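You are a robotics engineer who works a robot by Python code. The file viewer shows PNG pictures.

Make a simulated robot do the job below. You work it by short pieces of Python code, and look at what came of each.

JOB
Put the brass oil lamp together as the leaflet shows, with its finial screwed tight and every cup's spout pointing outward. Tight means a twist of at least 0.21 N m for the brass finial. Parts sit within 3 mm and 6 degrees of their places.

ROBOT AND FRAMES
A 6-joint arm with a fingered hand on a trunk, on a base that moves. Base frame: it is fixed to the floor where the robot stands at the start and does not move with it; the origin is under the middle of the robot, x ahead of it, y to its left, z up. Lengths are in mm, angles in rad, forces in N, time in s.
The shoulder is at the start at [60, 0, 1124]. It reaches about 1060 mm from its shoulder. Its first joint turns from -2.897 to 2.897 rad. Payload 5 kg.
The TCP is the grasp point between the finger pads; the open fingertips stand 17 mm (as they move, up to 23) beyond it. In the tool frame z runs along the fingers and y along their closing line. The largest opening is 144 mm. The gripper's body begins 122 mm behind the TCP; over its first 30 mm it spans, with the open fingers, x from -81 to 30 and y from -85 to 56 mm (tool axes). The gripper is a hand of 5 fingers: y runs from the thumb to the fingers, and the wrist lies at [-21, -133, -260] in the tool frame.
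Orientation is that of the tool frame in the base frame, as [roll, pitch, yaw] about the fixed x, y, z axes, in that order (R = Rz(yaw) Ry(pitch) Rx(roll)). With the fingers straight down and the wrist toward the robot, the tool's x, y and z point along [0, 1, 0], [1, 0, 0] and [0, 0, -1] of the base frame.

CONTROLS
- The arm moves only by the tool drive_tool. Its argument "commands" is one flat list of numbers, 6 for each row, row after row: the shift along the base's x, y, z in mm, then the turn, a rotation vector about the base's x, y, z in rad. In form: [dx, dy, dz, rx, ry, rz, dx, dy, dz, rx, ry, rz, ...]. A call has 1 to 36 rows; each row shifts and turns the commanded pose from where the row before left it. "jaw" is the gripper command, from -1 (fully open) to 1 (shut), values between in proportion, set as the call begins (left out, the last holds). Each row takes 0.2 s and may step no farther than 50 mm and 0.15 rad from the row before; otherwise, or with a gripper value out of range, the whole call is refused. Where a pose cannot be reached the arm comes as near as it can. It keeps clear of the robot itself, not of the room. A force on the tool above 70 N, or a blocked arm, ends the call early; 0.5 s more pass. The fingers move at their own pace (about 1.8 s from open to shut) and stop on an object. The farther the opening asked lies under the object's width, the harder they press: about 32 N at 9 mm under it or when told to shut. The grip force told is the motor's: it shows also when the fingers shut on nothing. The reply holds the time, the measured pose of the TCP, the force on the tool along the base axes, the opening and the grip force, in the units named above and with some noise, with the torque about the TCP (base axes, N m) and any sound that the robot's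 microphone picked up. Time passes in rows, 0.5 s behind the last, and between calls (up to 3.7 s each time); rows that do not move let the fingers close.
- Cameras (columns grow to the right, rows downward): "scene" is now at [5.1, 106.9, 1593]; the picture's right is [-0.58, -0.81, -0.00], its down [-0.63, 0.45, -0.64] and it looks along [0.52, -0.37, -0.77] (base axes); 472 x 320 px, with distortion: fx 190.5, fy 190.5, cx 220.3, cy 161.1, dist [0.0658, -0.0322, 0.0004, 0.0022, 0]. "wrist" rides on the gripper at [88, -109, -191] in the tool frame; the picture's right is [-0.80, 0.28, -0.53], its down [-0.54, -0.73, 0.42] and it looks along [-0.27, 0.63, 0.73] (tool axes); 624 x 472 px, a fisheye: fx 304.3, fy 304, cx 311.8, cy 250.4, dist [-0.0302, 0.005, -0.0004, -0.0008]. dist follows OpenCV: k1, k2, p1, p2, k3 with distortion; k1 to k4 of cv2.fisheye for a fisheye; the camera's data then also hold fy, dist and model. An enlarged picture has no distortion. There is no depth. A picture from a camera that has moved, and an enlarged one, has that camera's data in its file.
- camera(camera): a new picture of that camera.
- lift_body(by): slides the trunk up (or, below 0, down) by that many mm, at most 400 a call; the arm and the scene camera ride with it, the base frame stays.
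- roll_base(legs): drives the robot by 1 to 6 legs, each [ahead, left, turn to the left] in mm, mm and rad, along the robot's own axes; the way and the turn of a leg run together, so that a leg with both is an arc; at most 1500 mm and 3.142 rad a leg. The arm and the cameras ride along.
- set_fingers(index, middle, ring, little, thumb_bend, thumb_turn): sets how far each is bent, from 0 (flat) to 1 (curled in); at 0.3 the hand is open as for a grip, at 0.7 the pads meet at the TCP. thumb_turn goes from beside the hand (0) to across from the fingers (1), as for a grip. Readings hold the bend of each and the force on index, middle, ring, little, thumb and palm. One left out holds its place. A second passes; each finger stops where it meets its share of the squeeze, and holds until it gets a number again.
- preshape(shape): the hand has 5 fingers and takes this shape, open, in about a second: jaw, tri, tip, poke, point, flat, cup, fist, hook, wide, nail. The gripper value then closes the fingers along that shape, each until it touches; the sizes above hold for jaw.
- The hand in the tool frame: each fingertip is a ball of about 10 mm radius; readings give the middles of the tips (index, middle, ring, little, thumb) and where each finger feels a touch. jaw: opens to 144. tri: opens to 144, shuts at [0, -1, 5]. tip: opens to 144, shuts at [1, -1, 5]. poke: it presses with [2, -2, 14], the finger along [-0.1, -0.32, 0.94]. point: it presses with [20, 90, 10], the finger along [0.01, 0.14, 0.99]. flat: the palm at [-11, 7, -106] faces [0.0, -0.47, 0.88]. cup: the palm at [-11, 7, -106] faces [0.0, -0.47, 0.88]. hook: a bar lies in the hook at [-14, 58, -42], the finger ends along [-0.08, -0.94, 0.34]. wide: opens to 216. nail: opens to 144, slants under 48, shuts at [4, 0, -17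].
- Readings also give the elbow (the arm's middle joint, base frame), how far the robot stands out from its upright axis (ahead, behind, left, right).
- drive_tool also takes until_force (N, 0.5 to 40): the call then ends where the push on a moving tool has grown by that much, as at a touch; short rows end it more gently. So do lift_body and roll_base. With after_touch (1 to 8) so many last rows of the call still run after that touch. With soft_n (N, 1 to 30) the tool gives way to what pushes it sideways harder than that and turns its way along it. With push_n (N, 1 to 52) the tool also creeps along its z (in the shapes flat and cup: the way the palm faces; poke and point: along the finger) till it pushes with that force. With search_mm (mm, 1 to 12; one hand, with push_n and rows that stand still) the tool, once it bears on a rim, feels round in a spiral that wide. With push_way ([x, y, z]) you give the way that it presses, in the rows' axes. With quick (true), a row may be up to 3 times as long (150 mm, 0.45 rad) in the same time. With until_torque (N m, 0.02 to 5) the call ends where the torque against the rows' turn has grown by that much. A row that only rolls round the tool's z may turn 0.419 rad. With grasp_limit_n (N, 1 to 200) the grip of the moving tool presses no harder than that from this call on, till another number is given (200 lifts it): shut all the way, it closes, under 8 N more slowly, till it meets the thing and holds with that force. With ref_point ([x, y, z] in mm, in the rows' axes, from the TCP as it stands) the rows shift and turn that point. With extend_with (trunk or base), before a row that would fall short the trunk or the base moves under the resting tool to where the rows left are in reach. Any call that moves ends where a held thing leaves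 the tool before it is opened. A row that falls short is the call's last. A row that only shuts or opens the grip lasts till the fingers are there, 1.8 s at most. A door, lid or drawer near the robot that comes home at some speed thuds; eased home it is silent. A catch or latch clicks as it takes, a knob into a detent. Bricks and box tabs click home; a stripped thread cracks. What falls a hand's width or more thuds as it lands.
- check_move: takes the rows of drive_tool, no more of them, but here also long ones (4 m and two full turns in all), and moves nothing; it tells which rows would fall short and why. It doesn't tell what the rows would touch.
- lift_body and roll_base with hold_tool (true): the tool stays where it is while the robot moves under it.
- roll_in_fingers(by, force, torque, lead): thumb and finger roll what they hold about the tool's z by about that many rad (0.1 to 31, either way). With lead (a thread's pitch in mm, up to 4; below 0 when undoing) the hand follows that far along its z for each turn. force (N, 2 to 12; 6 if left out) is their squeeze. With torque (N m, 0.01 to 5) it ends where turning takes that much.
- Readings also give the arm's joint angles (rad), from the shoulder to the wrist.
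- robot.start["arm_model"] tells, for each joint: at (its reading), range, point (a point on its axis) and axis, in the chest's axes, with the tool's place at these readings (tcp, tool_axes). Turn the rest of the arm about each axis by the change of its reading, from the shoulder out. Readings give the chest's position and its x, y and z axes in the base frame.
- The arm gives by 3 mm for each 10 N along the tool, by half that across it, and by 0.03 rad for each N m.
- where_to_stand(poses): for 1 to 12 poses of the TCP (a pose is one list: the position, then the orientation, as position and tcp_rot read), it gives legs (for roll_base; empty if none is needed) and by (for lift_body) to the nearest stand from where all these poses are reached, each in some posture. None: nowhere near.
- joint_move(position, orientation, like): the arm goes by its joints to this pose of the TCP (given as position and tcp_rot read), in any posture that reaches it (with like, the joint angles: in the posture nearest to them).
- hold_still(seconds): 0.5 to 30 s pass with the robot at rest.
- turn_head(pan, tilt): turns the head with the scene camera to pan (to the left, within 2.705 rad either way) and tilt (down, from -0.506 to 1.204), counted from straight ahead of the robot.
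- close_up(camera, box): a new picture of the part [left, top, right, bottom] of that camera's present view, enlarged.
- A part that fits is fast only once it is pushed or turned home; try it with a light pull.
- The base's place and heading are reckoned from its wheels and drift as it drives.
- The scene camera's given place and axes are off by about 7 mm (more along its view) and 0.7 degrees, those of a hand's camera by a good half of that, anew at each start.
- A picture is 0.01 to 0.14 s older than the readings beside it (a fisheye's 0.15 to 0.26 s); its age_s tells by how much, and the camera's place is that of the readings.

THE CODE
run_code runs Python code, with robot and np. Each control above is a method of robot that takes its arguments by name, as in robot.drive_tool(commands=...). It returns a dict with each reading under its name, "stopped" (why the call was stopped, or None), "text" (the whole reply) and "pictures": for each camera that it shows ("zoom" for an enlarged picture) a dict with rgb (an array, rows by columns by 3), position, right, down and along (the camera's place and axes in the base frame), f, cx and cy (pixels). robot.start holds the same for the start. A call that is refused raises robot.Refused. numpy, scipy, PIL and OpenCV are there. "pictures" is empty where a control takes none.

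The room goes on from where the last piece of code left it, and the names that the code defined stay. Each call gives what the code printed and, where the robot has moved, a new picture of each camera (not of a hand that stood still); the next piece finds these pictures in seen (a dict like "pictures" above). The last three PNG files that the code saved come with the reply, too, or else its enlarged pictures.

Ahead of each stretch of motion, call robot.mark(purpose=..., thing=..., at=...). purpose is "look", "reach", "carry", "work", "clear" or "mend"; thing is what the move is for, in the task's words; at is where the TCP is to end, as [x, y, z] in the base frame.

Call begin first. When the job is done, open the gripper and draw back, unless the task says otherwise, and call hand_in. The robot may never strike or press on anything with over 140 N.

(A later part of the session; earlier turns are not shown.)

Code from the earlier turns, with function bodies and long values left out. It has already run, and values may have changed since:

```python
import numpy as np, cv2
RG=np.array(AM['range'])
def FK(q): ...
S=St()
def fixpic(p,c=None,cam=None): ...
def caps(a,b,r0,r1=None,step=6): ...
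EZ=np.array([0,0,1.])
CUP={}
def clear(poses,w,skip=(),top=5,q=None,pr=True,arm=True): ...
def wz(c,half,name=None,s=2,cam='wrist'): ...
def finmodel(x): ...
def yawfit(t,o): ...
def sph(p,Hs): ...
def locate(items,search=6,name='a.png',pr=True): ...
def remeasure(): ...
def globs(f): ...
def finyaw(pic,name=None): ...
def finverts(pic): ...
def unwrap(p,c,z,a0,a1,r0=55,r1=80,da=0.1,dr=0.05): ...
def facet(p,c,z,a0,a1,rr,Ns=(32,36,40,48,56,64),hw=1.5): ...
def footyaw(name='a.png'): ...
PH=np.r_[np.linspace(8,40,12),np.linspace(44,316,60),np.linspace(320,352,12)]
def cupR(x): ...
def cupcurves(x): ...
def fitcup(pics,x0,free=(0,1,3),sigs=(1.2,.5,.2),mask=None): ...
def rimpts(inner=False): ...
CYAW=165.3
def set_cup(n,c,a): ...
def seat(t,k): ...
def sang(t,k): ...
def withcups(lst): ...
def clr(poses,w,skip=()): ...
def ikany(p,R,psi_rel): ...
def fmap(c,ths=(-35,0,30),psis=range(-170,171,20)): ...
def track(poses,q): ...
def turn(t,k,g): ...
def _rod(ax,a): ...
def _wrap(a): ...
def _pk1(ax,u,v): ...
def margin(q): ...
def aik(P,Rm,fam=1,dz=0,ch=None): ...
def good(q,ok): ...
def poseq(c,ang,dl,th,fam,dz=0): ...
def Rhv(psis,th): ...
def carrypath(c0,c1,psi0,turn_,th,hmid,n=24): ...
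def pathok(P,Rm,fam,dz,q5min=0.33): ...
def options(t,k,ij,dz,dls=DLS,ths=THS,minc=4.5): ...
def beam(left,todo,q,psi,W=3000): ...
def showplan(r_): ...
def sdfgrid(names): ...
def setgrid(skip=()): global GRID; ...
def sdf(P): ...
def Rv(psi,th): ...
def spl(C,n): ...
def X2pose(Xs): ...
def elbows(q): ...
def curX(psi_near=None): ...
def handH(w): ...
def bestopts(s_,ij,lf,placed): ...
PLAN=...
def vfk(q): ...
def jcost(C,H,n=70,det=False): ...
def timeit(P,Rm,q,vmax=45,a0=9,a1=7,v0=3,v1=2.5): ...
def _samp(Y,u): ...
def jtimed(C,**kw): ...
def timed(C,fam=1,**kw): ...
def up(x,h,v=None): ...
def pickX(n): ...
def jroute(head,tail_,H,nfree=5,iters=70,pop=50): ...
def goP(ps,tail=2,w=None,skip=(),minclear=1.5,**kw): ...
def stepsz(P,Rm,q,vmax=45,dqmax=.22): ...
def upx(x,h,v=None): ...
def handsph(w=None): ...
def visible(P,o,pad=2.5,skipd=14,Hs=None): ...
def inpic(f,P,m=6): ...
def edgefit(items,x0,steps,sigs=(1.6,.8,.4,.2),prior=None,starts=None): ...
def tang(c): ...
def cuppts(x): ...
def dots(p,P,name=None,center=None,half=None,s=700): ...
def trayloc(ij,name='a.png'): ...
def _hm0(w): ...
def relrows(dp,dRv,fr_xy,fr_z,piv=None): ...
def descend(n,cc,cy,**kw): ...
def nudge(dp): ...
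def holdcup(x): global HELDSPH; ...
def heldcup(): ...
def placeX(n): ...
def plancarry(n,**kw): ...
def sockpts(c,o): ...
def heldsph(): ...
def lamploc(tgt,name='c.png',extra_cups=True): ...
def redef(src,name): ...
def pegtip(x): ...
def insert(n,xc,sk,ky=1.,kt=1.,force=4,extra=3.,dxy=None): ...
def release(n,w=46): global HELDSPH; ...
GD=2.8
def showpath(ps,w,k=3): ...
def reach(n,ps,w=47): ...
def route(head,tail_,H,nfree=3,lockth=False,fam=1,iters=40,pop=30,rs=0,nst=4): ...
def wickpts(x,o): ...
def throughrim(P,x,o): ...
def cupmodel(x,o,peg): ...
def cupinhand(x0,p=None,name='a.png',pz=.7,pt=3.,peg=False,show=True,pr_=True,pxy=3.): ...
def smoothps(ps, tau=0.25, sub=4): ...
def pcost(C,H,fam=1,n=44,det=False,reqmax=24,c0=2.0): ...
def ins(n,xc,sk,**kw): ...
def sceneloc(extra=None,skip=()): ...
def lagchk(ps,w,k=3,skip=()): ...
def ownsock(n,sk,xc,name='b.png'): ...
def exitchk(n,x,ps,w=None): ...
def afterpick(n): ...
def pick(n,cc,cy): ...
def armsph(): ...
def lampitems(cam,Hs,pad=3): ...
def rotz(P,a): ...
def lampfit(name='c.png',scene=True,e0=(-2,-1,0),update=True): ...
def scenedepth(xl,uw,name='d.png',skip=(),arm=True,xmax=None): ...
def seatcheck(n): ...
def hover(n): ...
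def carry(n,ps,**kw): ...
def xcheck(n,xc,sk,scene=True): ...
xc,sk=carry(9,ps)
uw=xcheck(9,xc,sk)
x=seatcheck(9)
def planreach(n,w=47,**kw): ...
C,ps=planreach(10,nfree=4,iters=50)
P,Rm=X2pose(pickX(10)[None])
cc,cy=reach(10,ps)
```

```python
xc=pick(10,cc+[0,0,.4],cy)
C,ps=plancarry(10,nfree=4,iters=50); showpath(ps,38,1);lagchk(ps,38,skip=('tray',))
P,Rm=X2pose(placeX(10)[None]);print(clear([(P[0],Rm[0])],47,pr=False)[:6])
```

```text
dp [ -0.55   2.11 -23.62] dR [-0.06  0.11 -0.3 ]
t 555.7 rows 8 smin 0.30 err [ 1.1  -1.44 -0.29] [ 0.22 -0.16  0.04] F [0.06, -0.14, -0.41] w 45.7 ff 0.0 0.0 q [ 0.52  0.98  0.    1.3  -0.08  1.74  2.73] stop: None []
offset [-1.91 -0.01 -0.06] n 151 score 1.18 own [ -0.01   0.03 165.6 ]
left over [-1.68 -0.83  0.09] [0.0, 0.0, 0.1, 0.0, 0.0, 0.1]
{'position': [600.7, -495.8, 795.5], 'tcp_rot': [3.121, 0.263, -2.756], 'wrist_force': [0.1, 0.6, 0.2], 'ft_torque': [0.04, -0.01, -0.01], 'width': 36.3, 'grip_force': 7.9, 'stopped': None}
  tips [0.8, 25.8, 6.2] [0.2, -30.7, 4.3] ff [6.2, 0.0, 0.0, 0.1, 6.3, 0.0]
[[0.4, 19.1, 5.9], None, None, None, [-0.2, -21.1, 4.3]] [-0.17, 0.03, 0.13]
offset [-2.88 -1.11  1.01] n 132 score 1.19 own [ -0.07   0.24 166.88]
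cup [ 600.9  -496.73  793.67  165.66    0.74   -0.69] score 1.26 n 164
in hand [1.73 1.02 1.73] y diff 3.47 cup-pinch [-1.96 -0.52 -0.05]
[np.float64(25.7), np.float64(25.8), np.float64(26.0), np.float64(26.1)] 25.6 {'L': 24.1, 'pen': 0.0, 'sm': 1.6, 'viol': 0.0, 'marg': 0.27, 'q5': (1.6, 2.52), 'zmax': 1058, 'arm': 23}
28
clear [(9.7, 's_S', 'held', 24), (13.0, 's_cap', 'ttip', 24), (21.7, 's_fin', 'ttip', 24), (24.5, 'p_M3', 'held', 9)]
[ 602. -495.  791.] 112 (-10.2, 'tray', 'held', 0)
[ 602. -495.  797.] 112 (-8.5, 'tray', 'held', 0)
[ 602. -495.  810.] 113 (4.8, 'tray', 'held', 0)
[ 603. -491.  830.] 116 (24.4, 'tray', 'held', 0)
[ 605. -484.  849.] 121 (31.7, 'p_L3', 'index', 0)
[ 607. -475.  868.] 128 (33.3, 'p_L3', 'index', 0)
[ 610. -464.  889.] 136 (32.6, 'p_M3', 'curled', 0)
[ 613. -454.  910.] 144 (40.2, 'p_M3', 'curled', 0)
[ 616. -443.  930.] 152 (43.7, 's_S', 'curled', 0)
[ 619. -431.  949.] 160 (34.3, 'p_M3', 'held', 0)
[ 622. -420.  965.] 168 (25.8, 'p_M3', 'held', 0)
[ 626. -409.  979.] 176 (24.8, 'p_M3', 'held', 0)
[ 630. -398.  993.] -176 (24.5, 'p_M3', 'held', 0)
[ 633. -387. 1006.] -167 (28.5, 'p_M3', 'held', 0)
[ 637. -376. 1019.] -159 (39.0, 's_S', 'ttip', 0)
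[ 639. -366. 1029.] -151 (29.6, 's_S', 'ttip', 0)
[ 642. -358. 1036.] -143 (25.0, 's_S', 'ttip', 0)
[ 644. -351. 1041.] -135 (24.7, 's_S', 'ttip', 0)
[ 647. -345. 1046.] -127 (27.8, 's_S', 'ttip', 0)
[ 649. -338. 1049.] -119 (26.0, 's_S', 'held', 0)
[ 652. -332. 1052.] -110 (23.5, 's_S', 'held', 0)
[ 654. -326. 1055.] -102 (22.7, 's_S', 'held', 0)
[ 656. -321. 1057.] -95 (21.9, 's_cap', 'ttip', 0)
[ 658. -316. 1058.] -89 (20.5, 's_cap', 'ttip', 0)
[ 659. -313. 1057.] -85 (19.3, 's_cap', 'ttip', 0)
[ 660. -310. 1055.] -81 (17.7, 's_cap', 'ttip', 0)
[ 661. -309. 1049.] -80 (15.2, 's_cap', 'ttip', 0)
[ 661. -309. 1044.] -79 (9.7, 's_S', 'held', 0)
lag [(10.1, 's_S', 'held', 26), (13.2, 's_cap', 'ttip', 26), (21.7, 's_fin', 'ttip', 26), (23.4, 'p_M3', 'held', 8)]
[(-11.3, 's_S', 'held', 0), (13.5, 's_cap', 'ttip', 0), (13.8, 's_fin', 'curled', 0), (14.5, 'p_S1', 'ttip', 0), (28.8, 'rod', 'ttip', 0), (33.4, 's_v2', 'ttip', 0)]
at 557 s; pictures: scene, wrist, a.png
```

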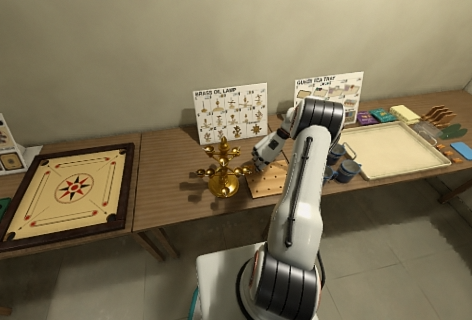

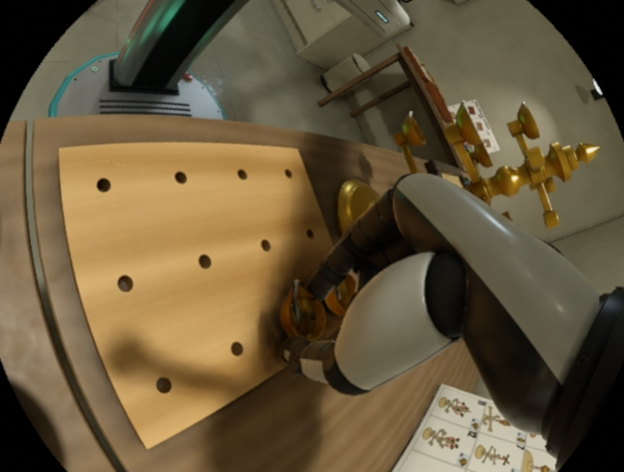

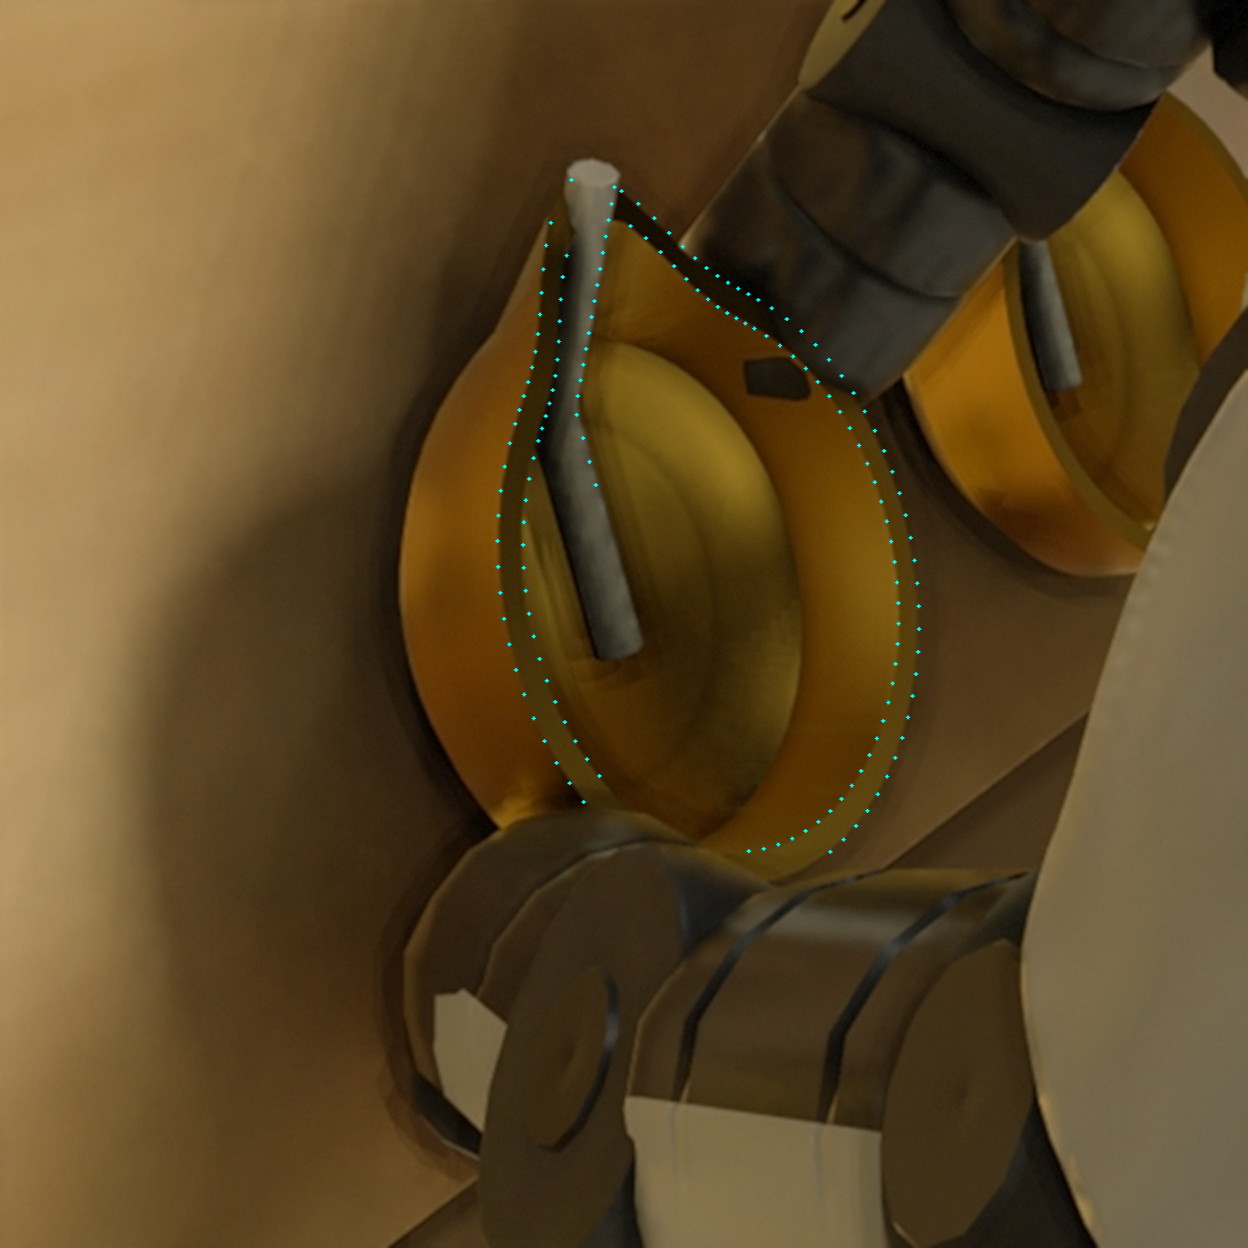

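```python
xc,sk=carry(10,ps);uw=xcheck(10,xc,sk)
```

```text
t 564.3 rows 30 smin 0.18 err [1.02 0.14 0.38] [0.11 0.18 0.42] F [0.28, -0.12, -0.62] w 34.5 ff 6.7 6.6 q [-0.29  0.32  0.    1.69 -1.19  1.6   1.1 ] stop: None []
wrist ['L0', 'L1', 'M0', 'M1', 'M3', 'S0', 'S1', 'S2'] scene ['L1', 'L2', 'M1', 'S1', 'S2'] e [-0.59 -3.55  1.04] headings [ 0.05 -0.57 -0.34] scene off [ 0.49 -0.53]
cup [ 664.2  -308.72 1046.13  -26.45   -1.34    1.3 ] score 1.43 n 170
own [-0.1   0.3  -0.14] n 63 score 1.37
moved in hand [ 0.12 -0.36 -0.69 -0.71 -0.92  0.44] socket - peg [-3.15 -2.41 -8.75]
uw [-0.47 -0.56 -0.68] finger lambda -3.5
scene offset [ 0.39 -0.26  0.37] L1(0.4,0.1|2.00) L2(-0.2,0.4|1.42) M1(-0.2,-0.6|1.45) S1(-0.4,-1.1|1.66) S2(-0.4,-0.8|1.33)
cup hidden 2
at 564 s; pictures: scene, wrist, c.png, a.png, b.png
```

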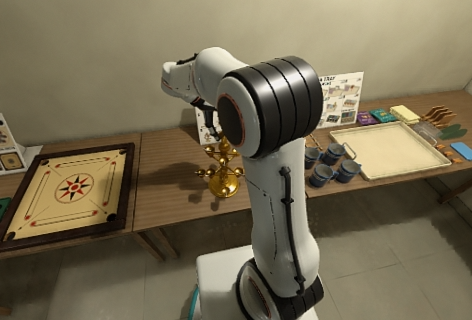

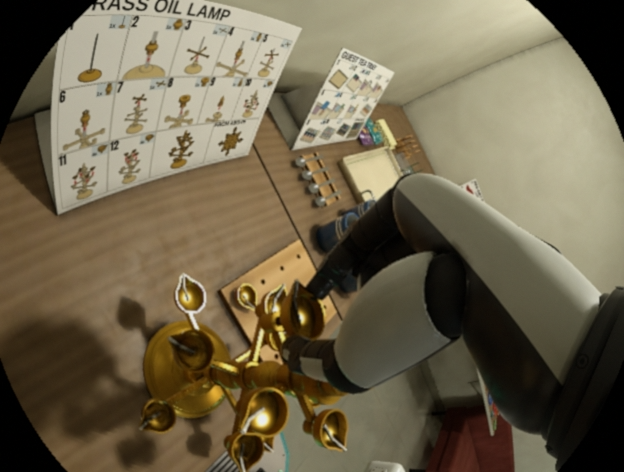

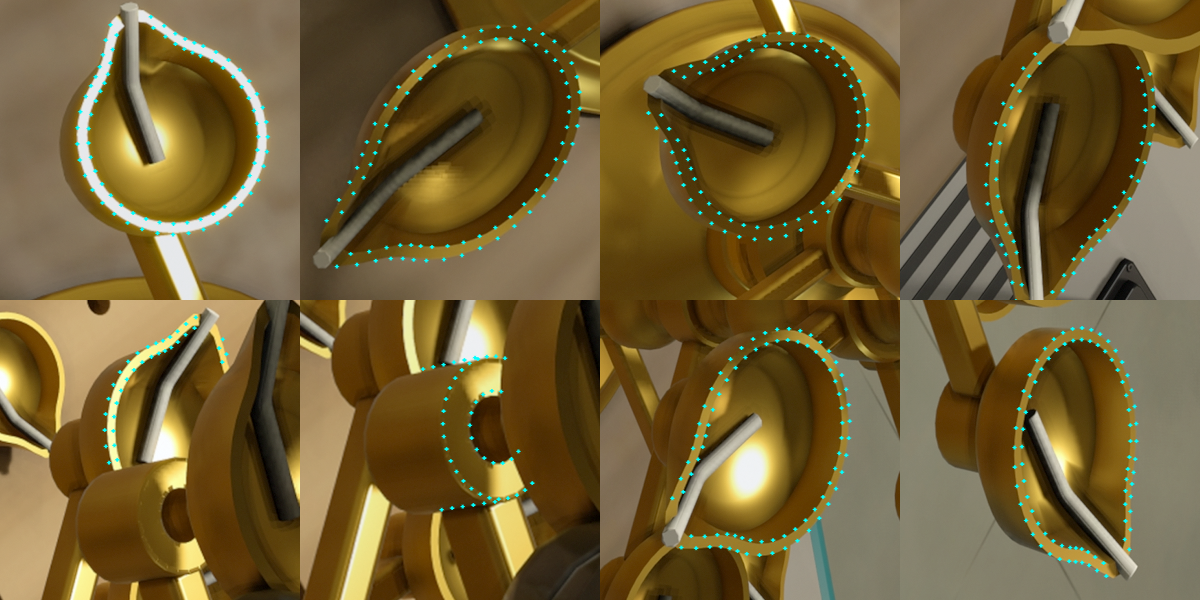

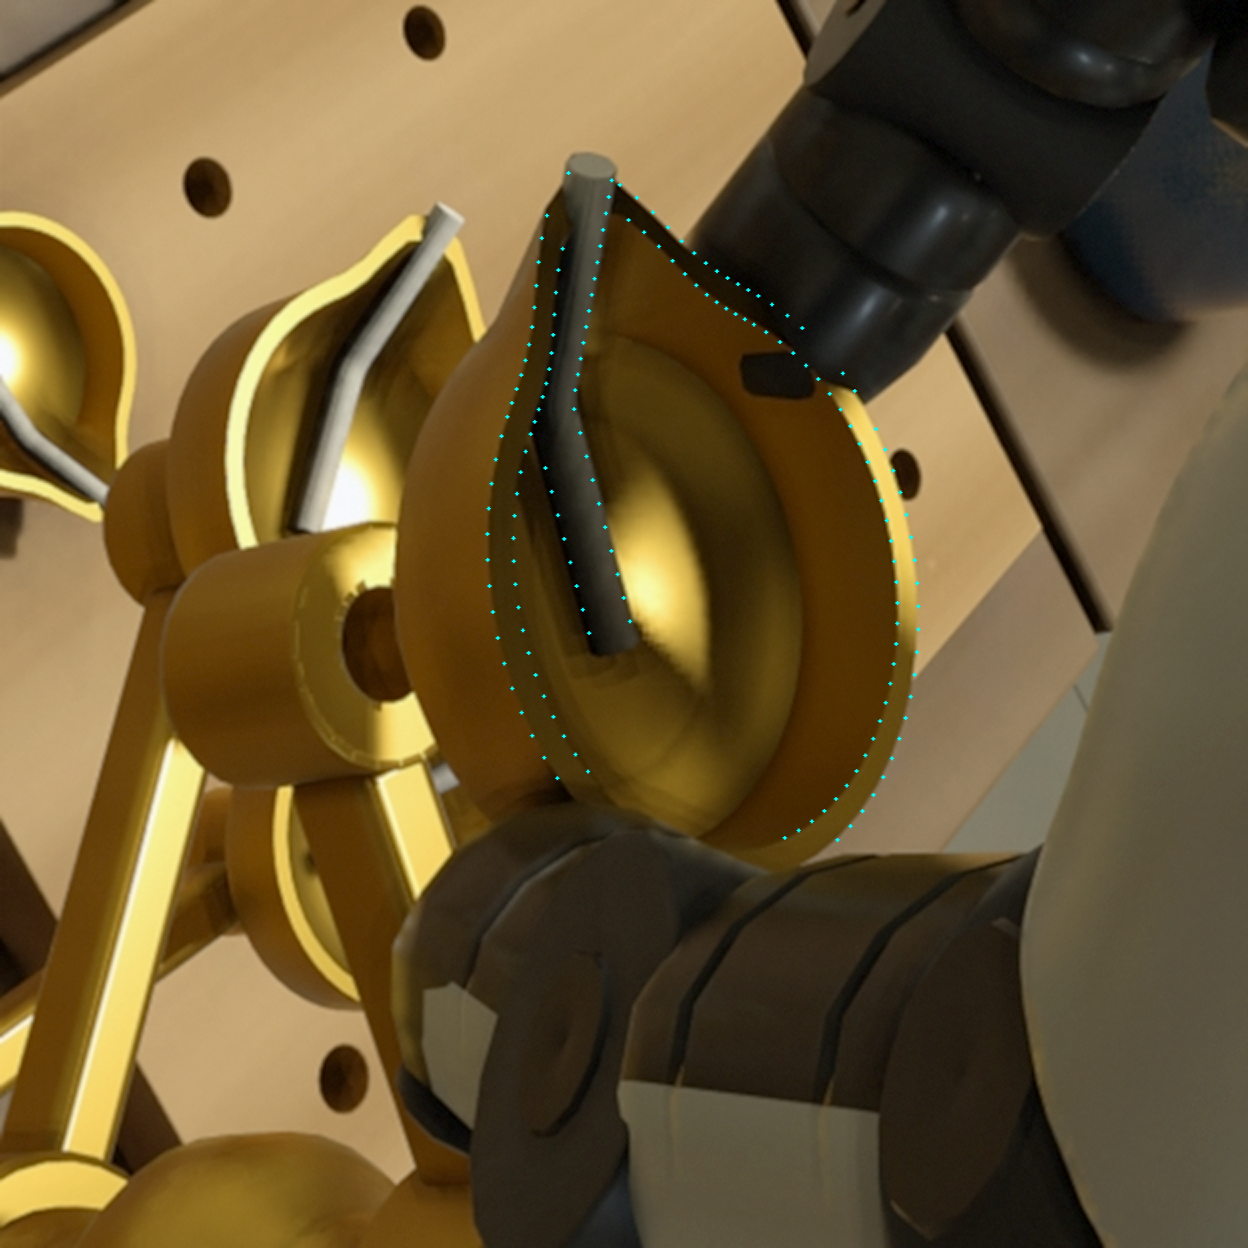

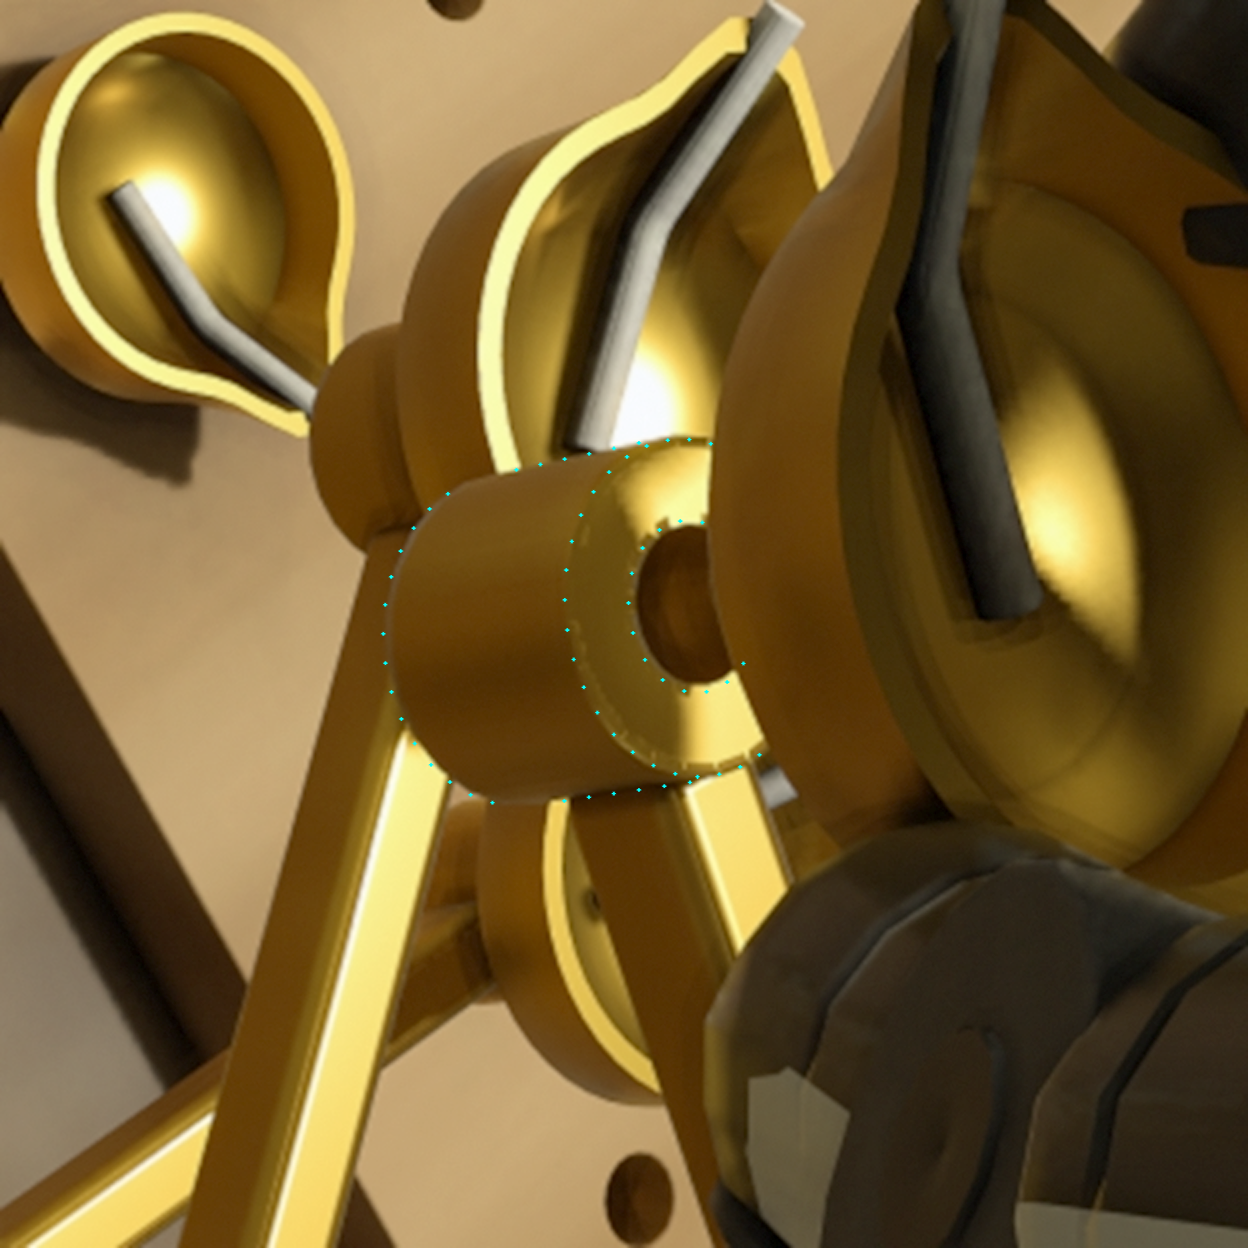

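```python
def sizescan(xc,uw):
    pz_=wz(xc[:3]-[0,0,8],42);o=fixpic(pz_)['position'];e1=np.cross(uw,EZ);e1/=np.linalg.norm(e1);e2=np.cross(uw,e1);P,_=cupmodel(xc,o,False);m0=visible(P,o,pad=0,Hs=handsph());m0[2*len(PH):]=False
    for l in (-4,-3,-2,-1,0,1,2):
        x0=xc+np.r_[uw*l,0,0,0];fn=lambda y:(lambda a:(a[0][m0],a[1][m0]))(cupmodel(x0+np.r_[y[0]*e1+y[1]*e2,y[2:]],o,False))
        y,s=edgefit([(pz_,fn)],np.zeros(5),[.2,.2,1,.7,.7],sigs=(.2,.13));xx=x0+np.r_[y[0]*e1+y[1]*e2,y[2:]];print(l,y,'%.3f'%(s/m0.sum()),'socket-peg',sk-pegtip(xx))
print(S.last['fingertips'][0],S.last['fingertips'][4],S.last['touch'],S.R.T@(xc[:3]-S.p));sizescan(xc,uw)
```

```text
[-0.4, 25.5, 6.4] [1.4, -30.4, 3.1] [[1.3, 19.1, 4.5], None, None, None, [1.8, -21.1, 4.7]] [1.95 1.39 2.39]
-4 [ 0.04 -0.04  1.47  0.74 -1.2 ] 1.348 socket-peg [ -5.63  -5.07 -11.49]
-3 [ 0.05 -0.04  1.21  0.52 -0.95] 1.393 socket-peg [ -5.03  -4.39 -10.81]
-2 [ 0.06 -0.03  1.11  0.27 -0.76] 1.418 socket-peg [ -4.45  -3.7  -10.13]
-1 [ 0.05 -0.03  0.78  0.11 -0.43] 1.421 socket-peg [-3.81 -3.05 -9.45]
0 [ 0.03 -0.01  0.4  -0.03 -0.12] 1.418 socket-peg [-3.19 -2.41 -8.76]
1 [ 0.02  0.    0.16 -0.21  0.14] 1.403 socket-peg [-2.58 -1.75 -8.07]
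2 [ 0.    0.01 -0.09 -0.4   0.44] 1.369 socket-peg [-1.96 -1.07 -7.4 ]
at 564 s; pictures: 1678_zoom.png
```

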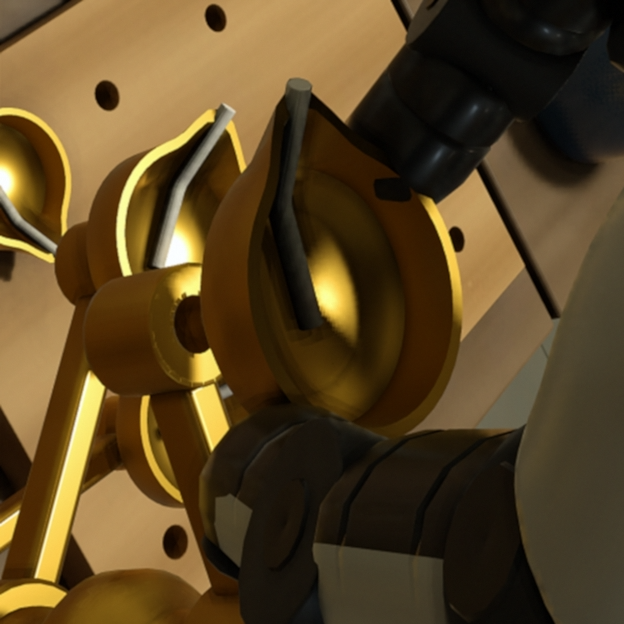

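```python
xc[:3]+=-1.4*uw;xc[3:]+=[.9,.17,-.55]
r=ins(10,xc,sk,force=3,extra=1.8,ky=0)
```

```text
dp [-4.11 -3.29 -9.7 ] dR [ 0.7  -0.45 -0.  ]
t 567.2 rows 11 smin 0.37 err [-0.72 -0.65  3.64] [ 0.   -0.17  0.16] F [1.6, 1.7, -0.1] w 34.5 ff 6.6 7.5 q [-0.28  0.32  0.    1.75 -1.16  1.52  1.17] stop: stopped in row 11: the force on the tool changed by as much as was asked; the commanded pose now lies on the row's line, as far along as the tool got []
tip went [ -5.52  -4.07 -22.16] to seat -23.6968973839422 F [1.6, 1.7, -0.1] [0.02, -0.01, 0.0]
cup [ 658.28 -312.52 1025.01  -26.32    0.84   -2.16] score 1.41 n 174
off seat [-2.06 -0.65  1.61] yaw err 0.3
at 567 s; pictures: scene, wrist, a.png
```

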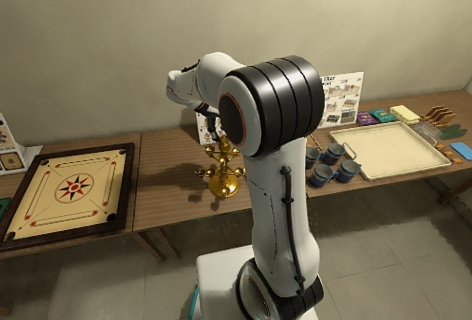

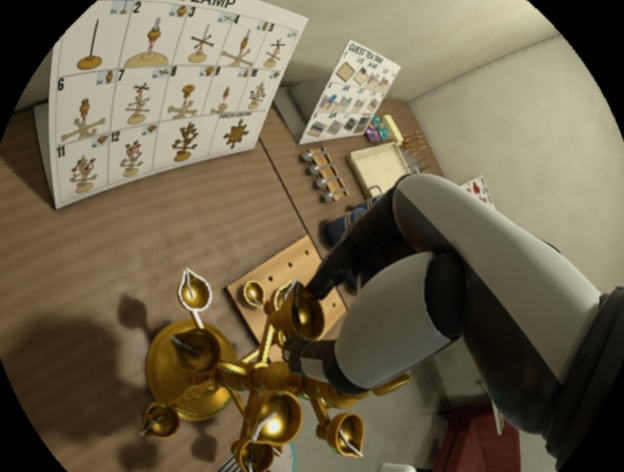

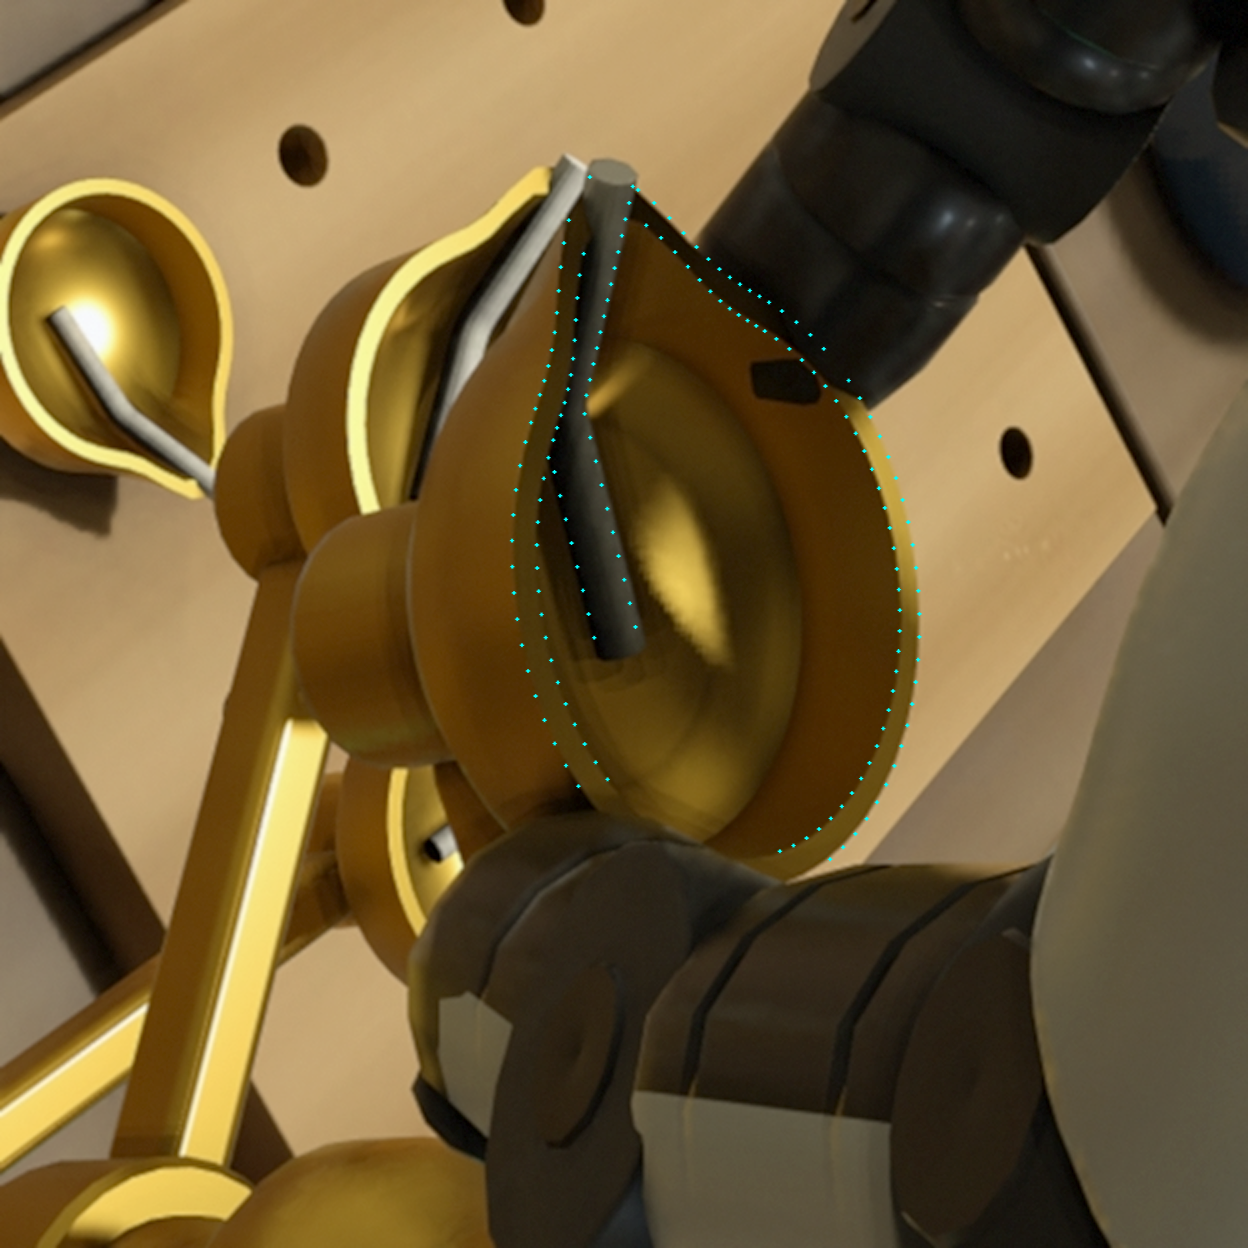

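```python
release(10); x=seatcheck(10)
C,ps=planreach(11,nfree=4,iters=50); showpath(ps,45,1);lagchk(ps,45);exitchk(10,x,ps)
P,Rm=X2pose(pickX(11)[None]);print(clear([(P[0],Rm[0])],47,pr=False)[:6])
```

```text
w 44.9 [0.0, 0.1, 0.0, 0.1, 0.0, 0.0] [0.5, -0.3, 0.5] []
wrist ['L0', 'L1', 'M0', 'M1', 'M3', 'S0', 'S1', 'S2'] scene ['L1', 'L2', 'M1', 'S1', 'S2'] e [-1.14 -2.7   2.3 ] headings [-0.13 -0.78 -0.61] scene off [ 0.41 -0.32]
cup [ 658.02 -313.34 1023.15  -25.39   -0.72    0.25] score 1.48 n 198
off seat [-1.87 -2.02 -1.66] yaw err 1.3
[np.float64(14.3), np.float64(14.6), np.float64(14.7), np.float64(14.7)] 13.5 {'L': 12.0, 'pen': 0.0, 'sm': 1.6, 'viol': 0.4, 'marg': 0.81, 'q5': (1.52, 1.98), 'zmax': 1058, 'arm': 18}
15
clear [(7.6, 's_cap', 'ttip', 0), (11.0, 'p_S0', 'ttip', 0), (15.0, 'cup20', 'ttip', 12), (16.5, 's_fin', 'ttip', 0)]
[ 656. -313. 1022.] -79 (-1.0, 'p_S0', 'ttip', 0)
[ 656. -313. 1029.] -79 (1.2, 'p_S0', 'ttip', 0)
[ 657. -317. 1043.] -80 (7.9, 's_cap', 'ttip', 0)
[ 658. -334. 1053.] -82 (16.9, 's_cap', 'ttip', 0)
[ 661. -363. 1058.] -86 (23.0, 'p_S0', 'ttip', 0)
[ 662. -385. 1053.] -90 (24.7, 'p_S0', 'ttip', 0)
[ 663. -405. 1034.] -94 (34.2, 'p_S0', 'ttip', 0)
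[ 666. -427. 1001.] -101 (39.9, 'p_M3', 'ttip', 0)
[ 666. -442.  965.] -107 (24.0, 'p_M3', 'ttip', 0)
[ 656. -447.  926.] -111 (26.0, 'p_M3', 'ttip', 0)
[ 641. -445.  888.] -115 (29.1, 'p_M3', 'thumb', 0)
[ 629. -442.  859.] -117 (32.1, 'p_M3', 'thumb', 0)
[ 621. -440.  837.] -119 (34.8, 'cup20', 'ttip', 0)
[ 619. -439.  822.] -119 (20.6, 'cup20', 'ttip', 0)
[ 618. -439.  815.] -119 (14.5, 'cup20', 'ttip', 0)
lag [(14.5, 'p_S0', 'ttip', 0), (15.7, 'cup20', 'ttip', 13), (16.1, 'p_M3', 'ttip', 5), (19.2, 's_cap', 'ttip', 0)]
cmd [2.1, 3.8, 11.3, 16.7, 22.3, 21.4, 30.1]
lag [2.3, 4.3, 8.9, 13.9, 16.7, 13.3, 25.2]
[(2.8, 'cup20', 'ttip', 0), (5.2, 'tray', 'ttip', 0), (10.0, 's_fin', 'arm', 0), (15.0, 'p_S0', 'arm', 0), (17.7, 'p_M3', 'palm', 0), (19.0, 'table', 'ttip', 0)]
at 569 s; pictures: scene, wrist, a.png
```

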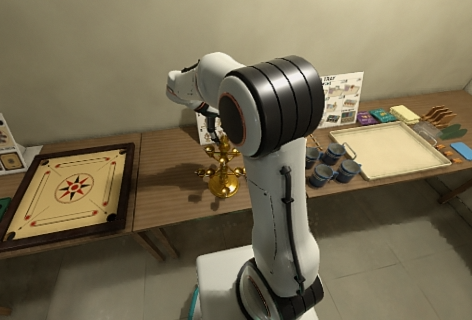

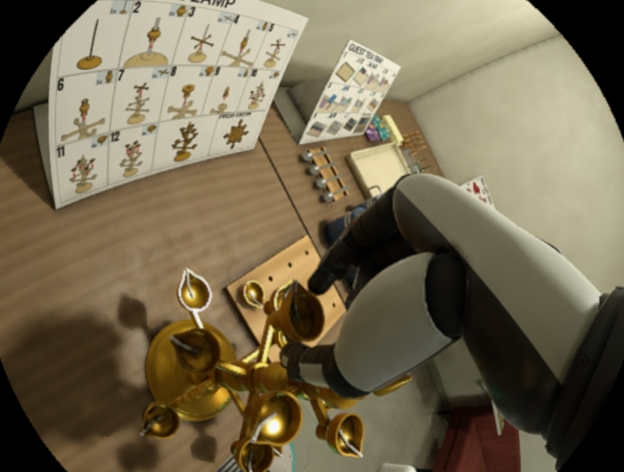

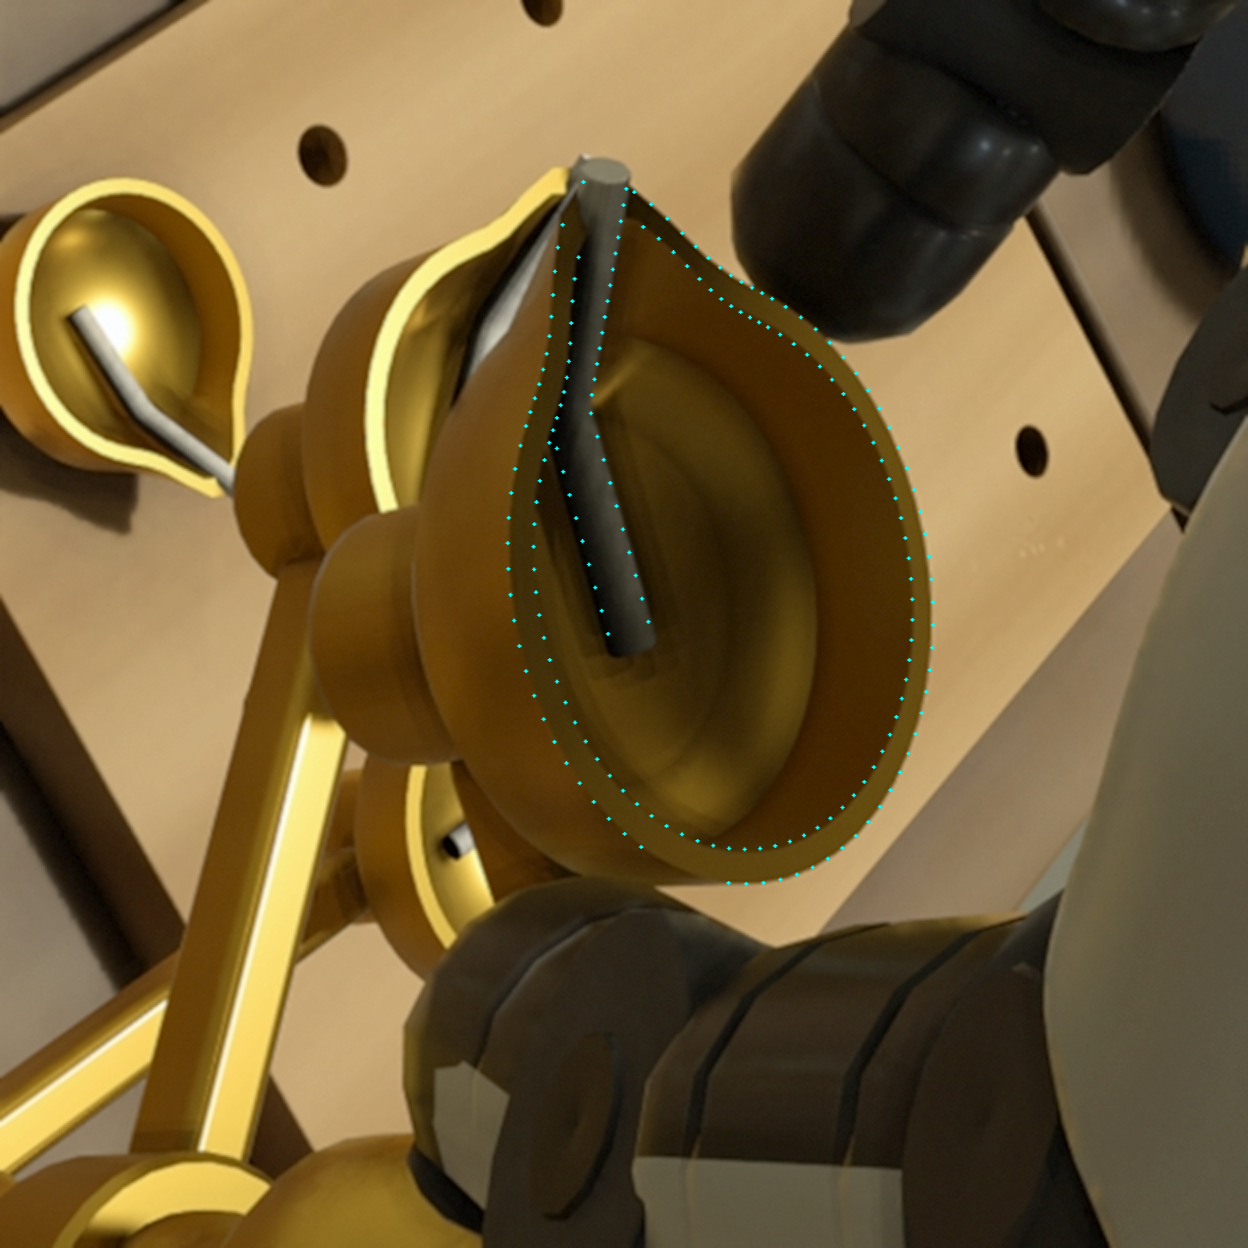

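```python
print(PLAN[11]);old11=PLAN[11];out=[]
psi0=curX(CYAW+PLAN[10][2]+PLAN[10][4])[3];print(psi0)
Hh=handH(47);setgrid(skip=('cup20',))
def quickclear(X,skip):
    P,Rm=X2pose(X[None]);q,ok=aik(P,Rm,1)
    if not ok[0] or margin(q)[0]<.15 or abs(q[0,5])<.6 or abs(q[0,5])>2.56: return None
    cl=clear([(P[0],Rm[0])],47,pr=False,skip=skip,arm=False);pts=FK(q[0])[2];A=caps(pts[2],pts[4],62,50,30);da=(sdf(A[:,:3])-A[:,3]).min()
    return cl[0],round(float(da),1),q[0]
for dl in list(range(-135,-44,10))+list(range(45,136,10)):
    for th in range(-40,21,10):
        a=quickclear(np.r_[CUP[(2,0)]-[0,0,GD],CYAW+dl,th],('cup20','tray','table'))
        if a is None or a[0][0]<15: continue
        b=quickclear(np.r_[seat('S',3)-[0,0,GD],sang('S',3)+dl,th],('s_S',))
        if b is None or b[0][0]<8: continue
        out.append((dl,th,a[0][:3],a[1],b[0][:3],b[1],np.round(a[2][4:],2),np.round(b[2][4:],2)))
for o_ in out: print(o_)
```

```text
(('S', 3), (2, 0), 75, -30, 78)
280.6406619627473
(75, -30, (17.7, 'p_M3', 'palm'), 10.1, (12.1, 's_fin', 'curled'), 23.0, array([-1.13,  1.85,  1.23]), array([-1.33,  1.18,  0.89]))
at 569 s; pictures: none, as the robot has not moved
```

```python
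print(RG)
def qc(X,skip,fam=1):
    P,Rm=X2pose(X[None]);q,ok=aik(P,Rm,fam)
    if not ok[0]: return None
    cl=clear([(P[0],Rm[0])],47,pr=False,skip=skip,arm=False);pts=FK(q[0])[2];A=caps(pts[2],pts[4],62,50,30);da=(sdf(A[:,:3])-A[:,3]).min()
    return cl[0][:3],round(float(da),1),round(float(margin(q)[0]),2),np.round(q[0,3:],2)
for dl in (-120,-105,-90,-75,-60,-48,48,60,75,90,105,120):
    for th in (-45,-35,-25,-15,-5,5,15):
        a=qc(np.r_[CUP[(2,0)]-[0,0,GD],CYAW+dl,th],('cup20','tray','table'));b=qc(np.r_[seat('S',3)-[0,0,GD],sang('S',3)+dl,th],('s_S',))
        if a and b and a[0][0]>5 and b[0][0]>3: print(dl,th,a,b)
```

```text
[[-2.86  2.86]
 [-1.47  2.06]
 [ 0.    0.  ]
 [ 0.03  2.57]
 [-2.86  2.86]
 [-2.86  2.86]
 [-3.    3.  ]]
-120 -25 ((5.1, 'p_L3', 'index'), 23.0, 0.1, array([2.16, 1.43, 0.76, 2.9 ])) ((11.2, 's_fin', 'curled'), 23.0, 0.44, array([ 1.72, -0.09,  1.97,  2.56]))
75 -35 ((30.1, 'p_M3', 'palm'), 4.9, 0.86, array([ 1.09, -1.19,  2.  ,  1.08])) ((6.1, 's_fin', 'curled'), 23.0, 0.43, array([ 2.13, -1.39,  1.27,  0.86]))
75 -25 ((5.6, 'p_M3', 'palm'), 12.4, 1.08, array([ 1.33, -1.08,  1.72,  1.38])) ((14.3, 'p_S2', 'thumb'), 23.0, 0.36, array([ 2.2 , -1.27,  1.08,  0.92]))
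90 -35 ((14.7, 'p_M3', 'palm'), -7.3, 1.02, array([ 1.27, -1.21,  1.78,  1.11])) ((7.2, 's_fin', 'curled'), 23.0, 0.28, array([ 2.28, -1.43,  1.03,  0.84]))
at 569 s; pictures: none, as the robot has not moved
```

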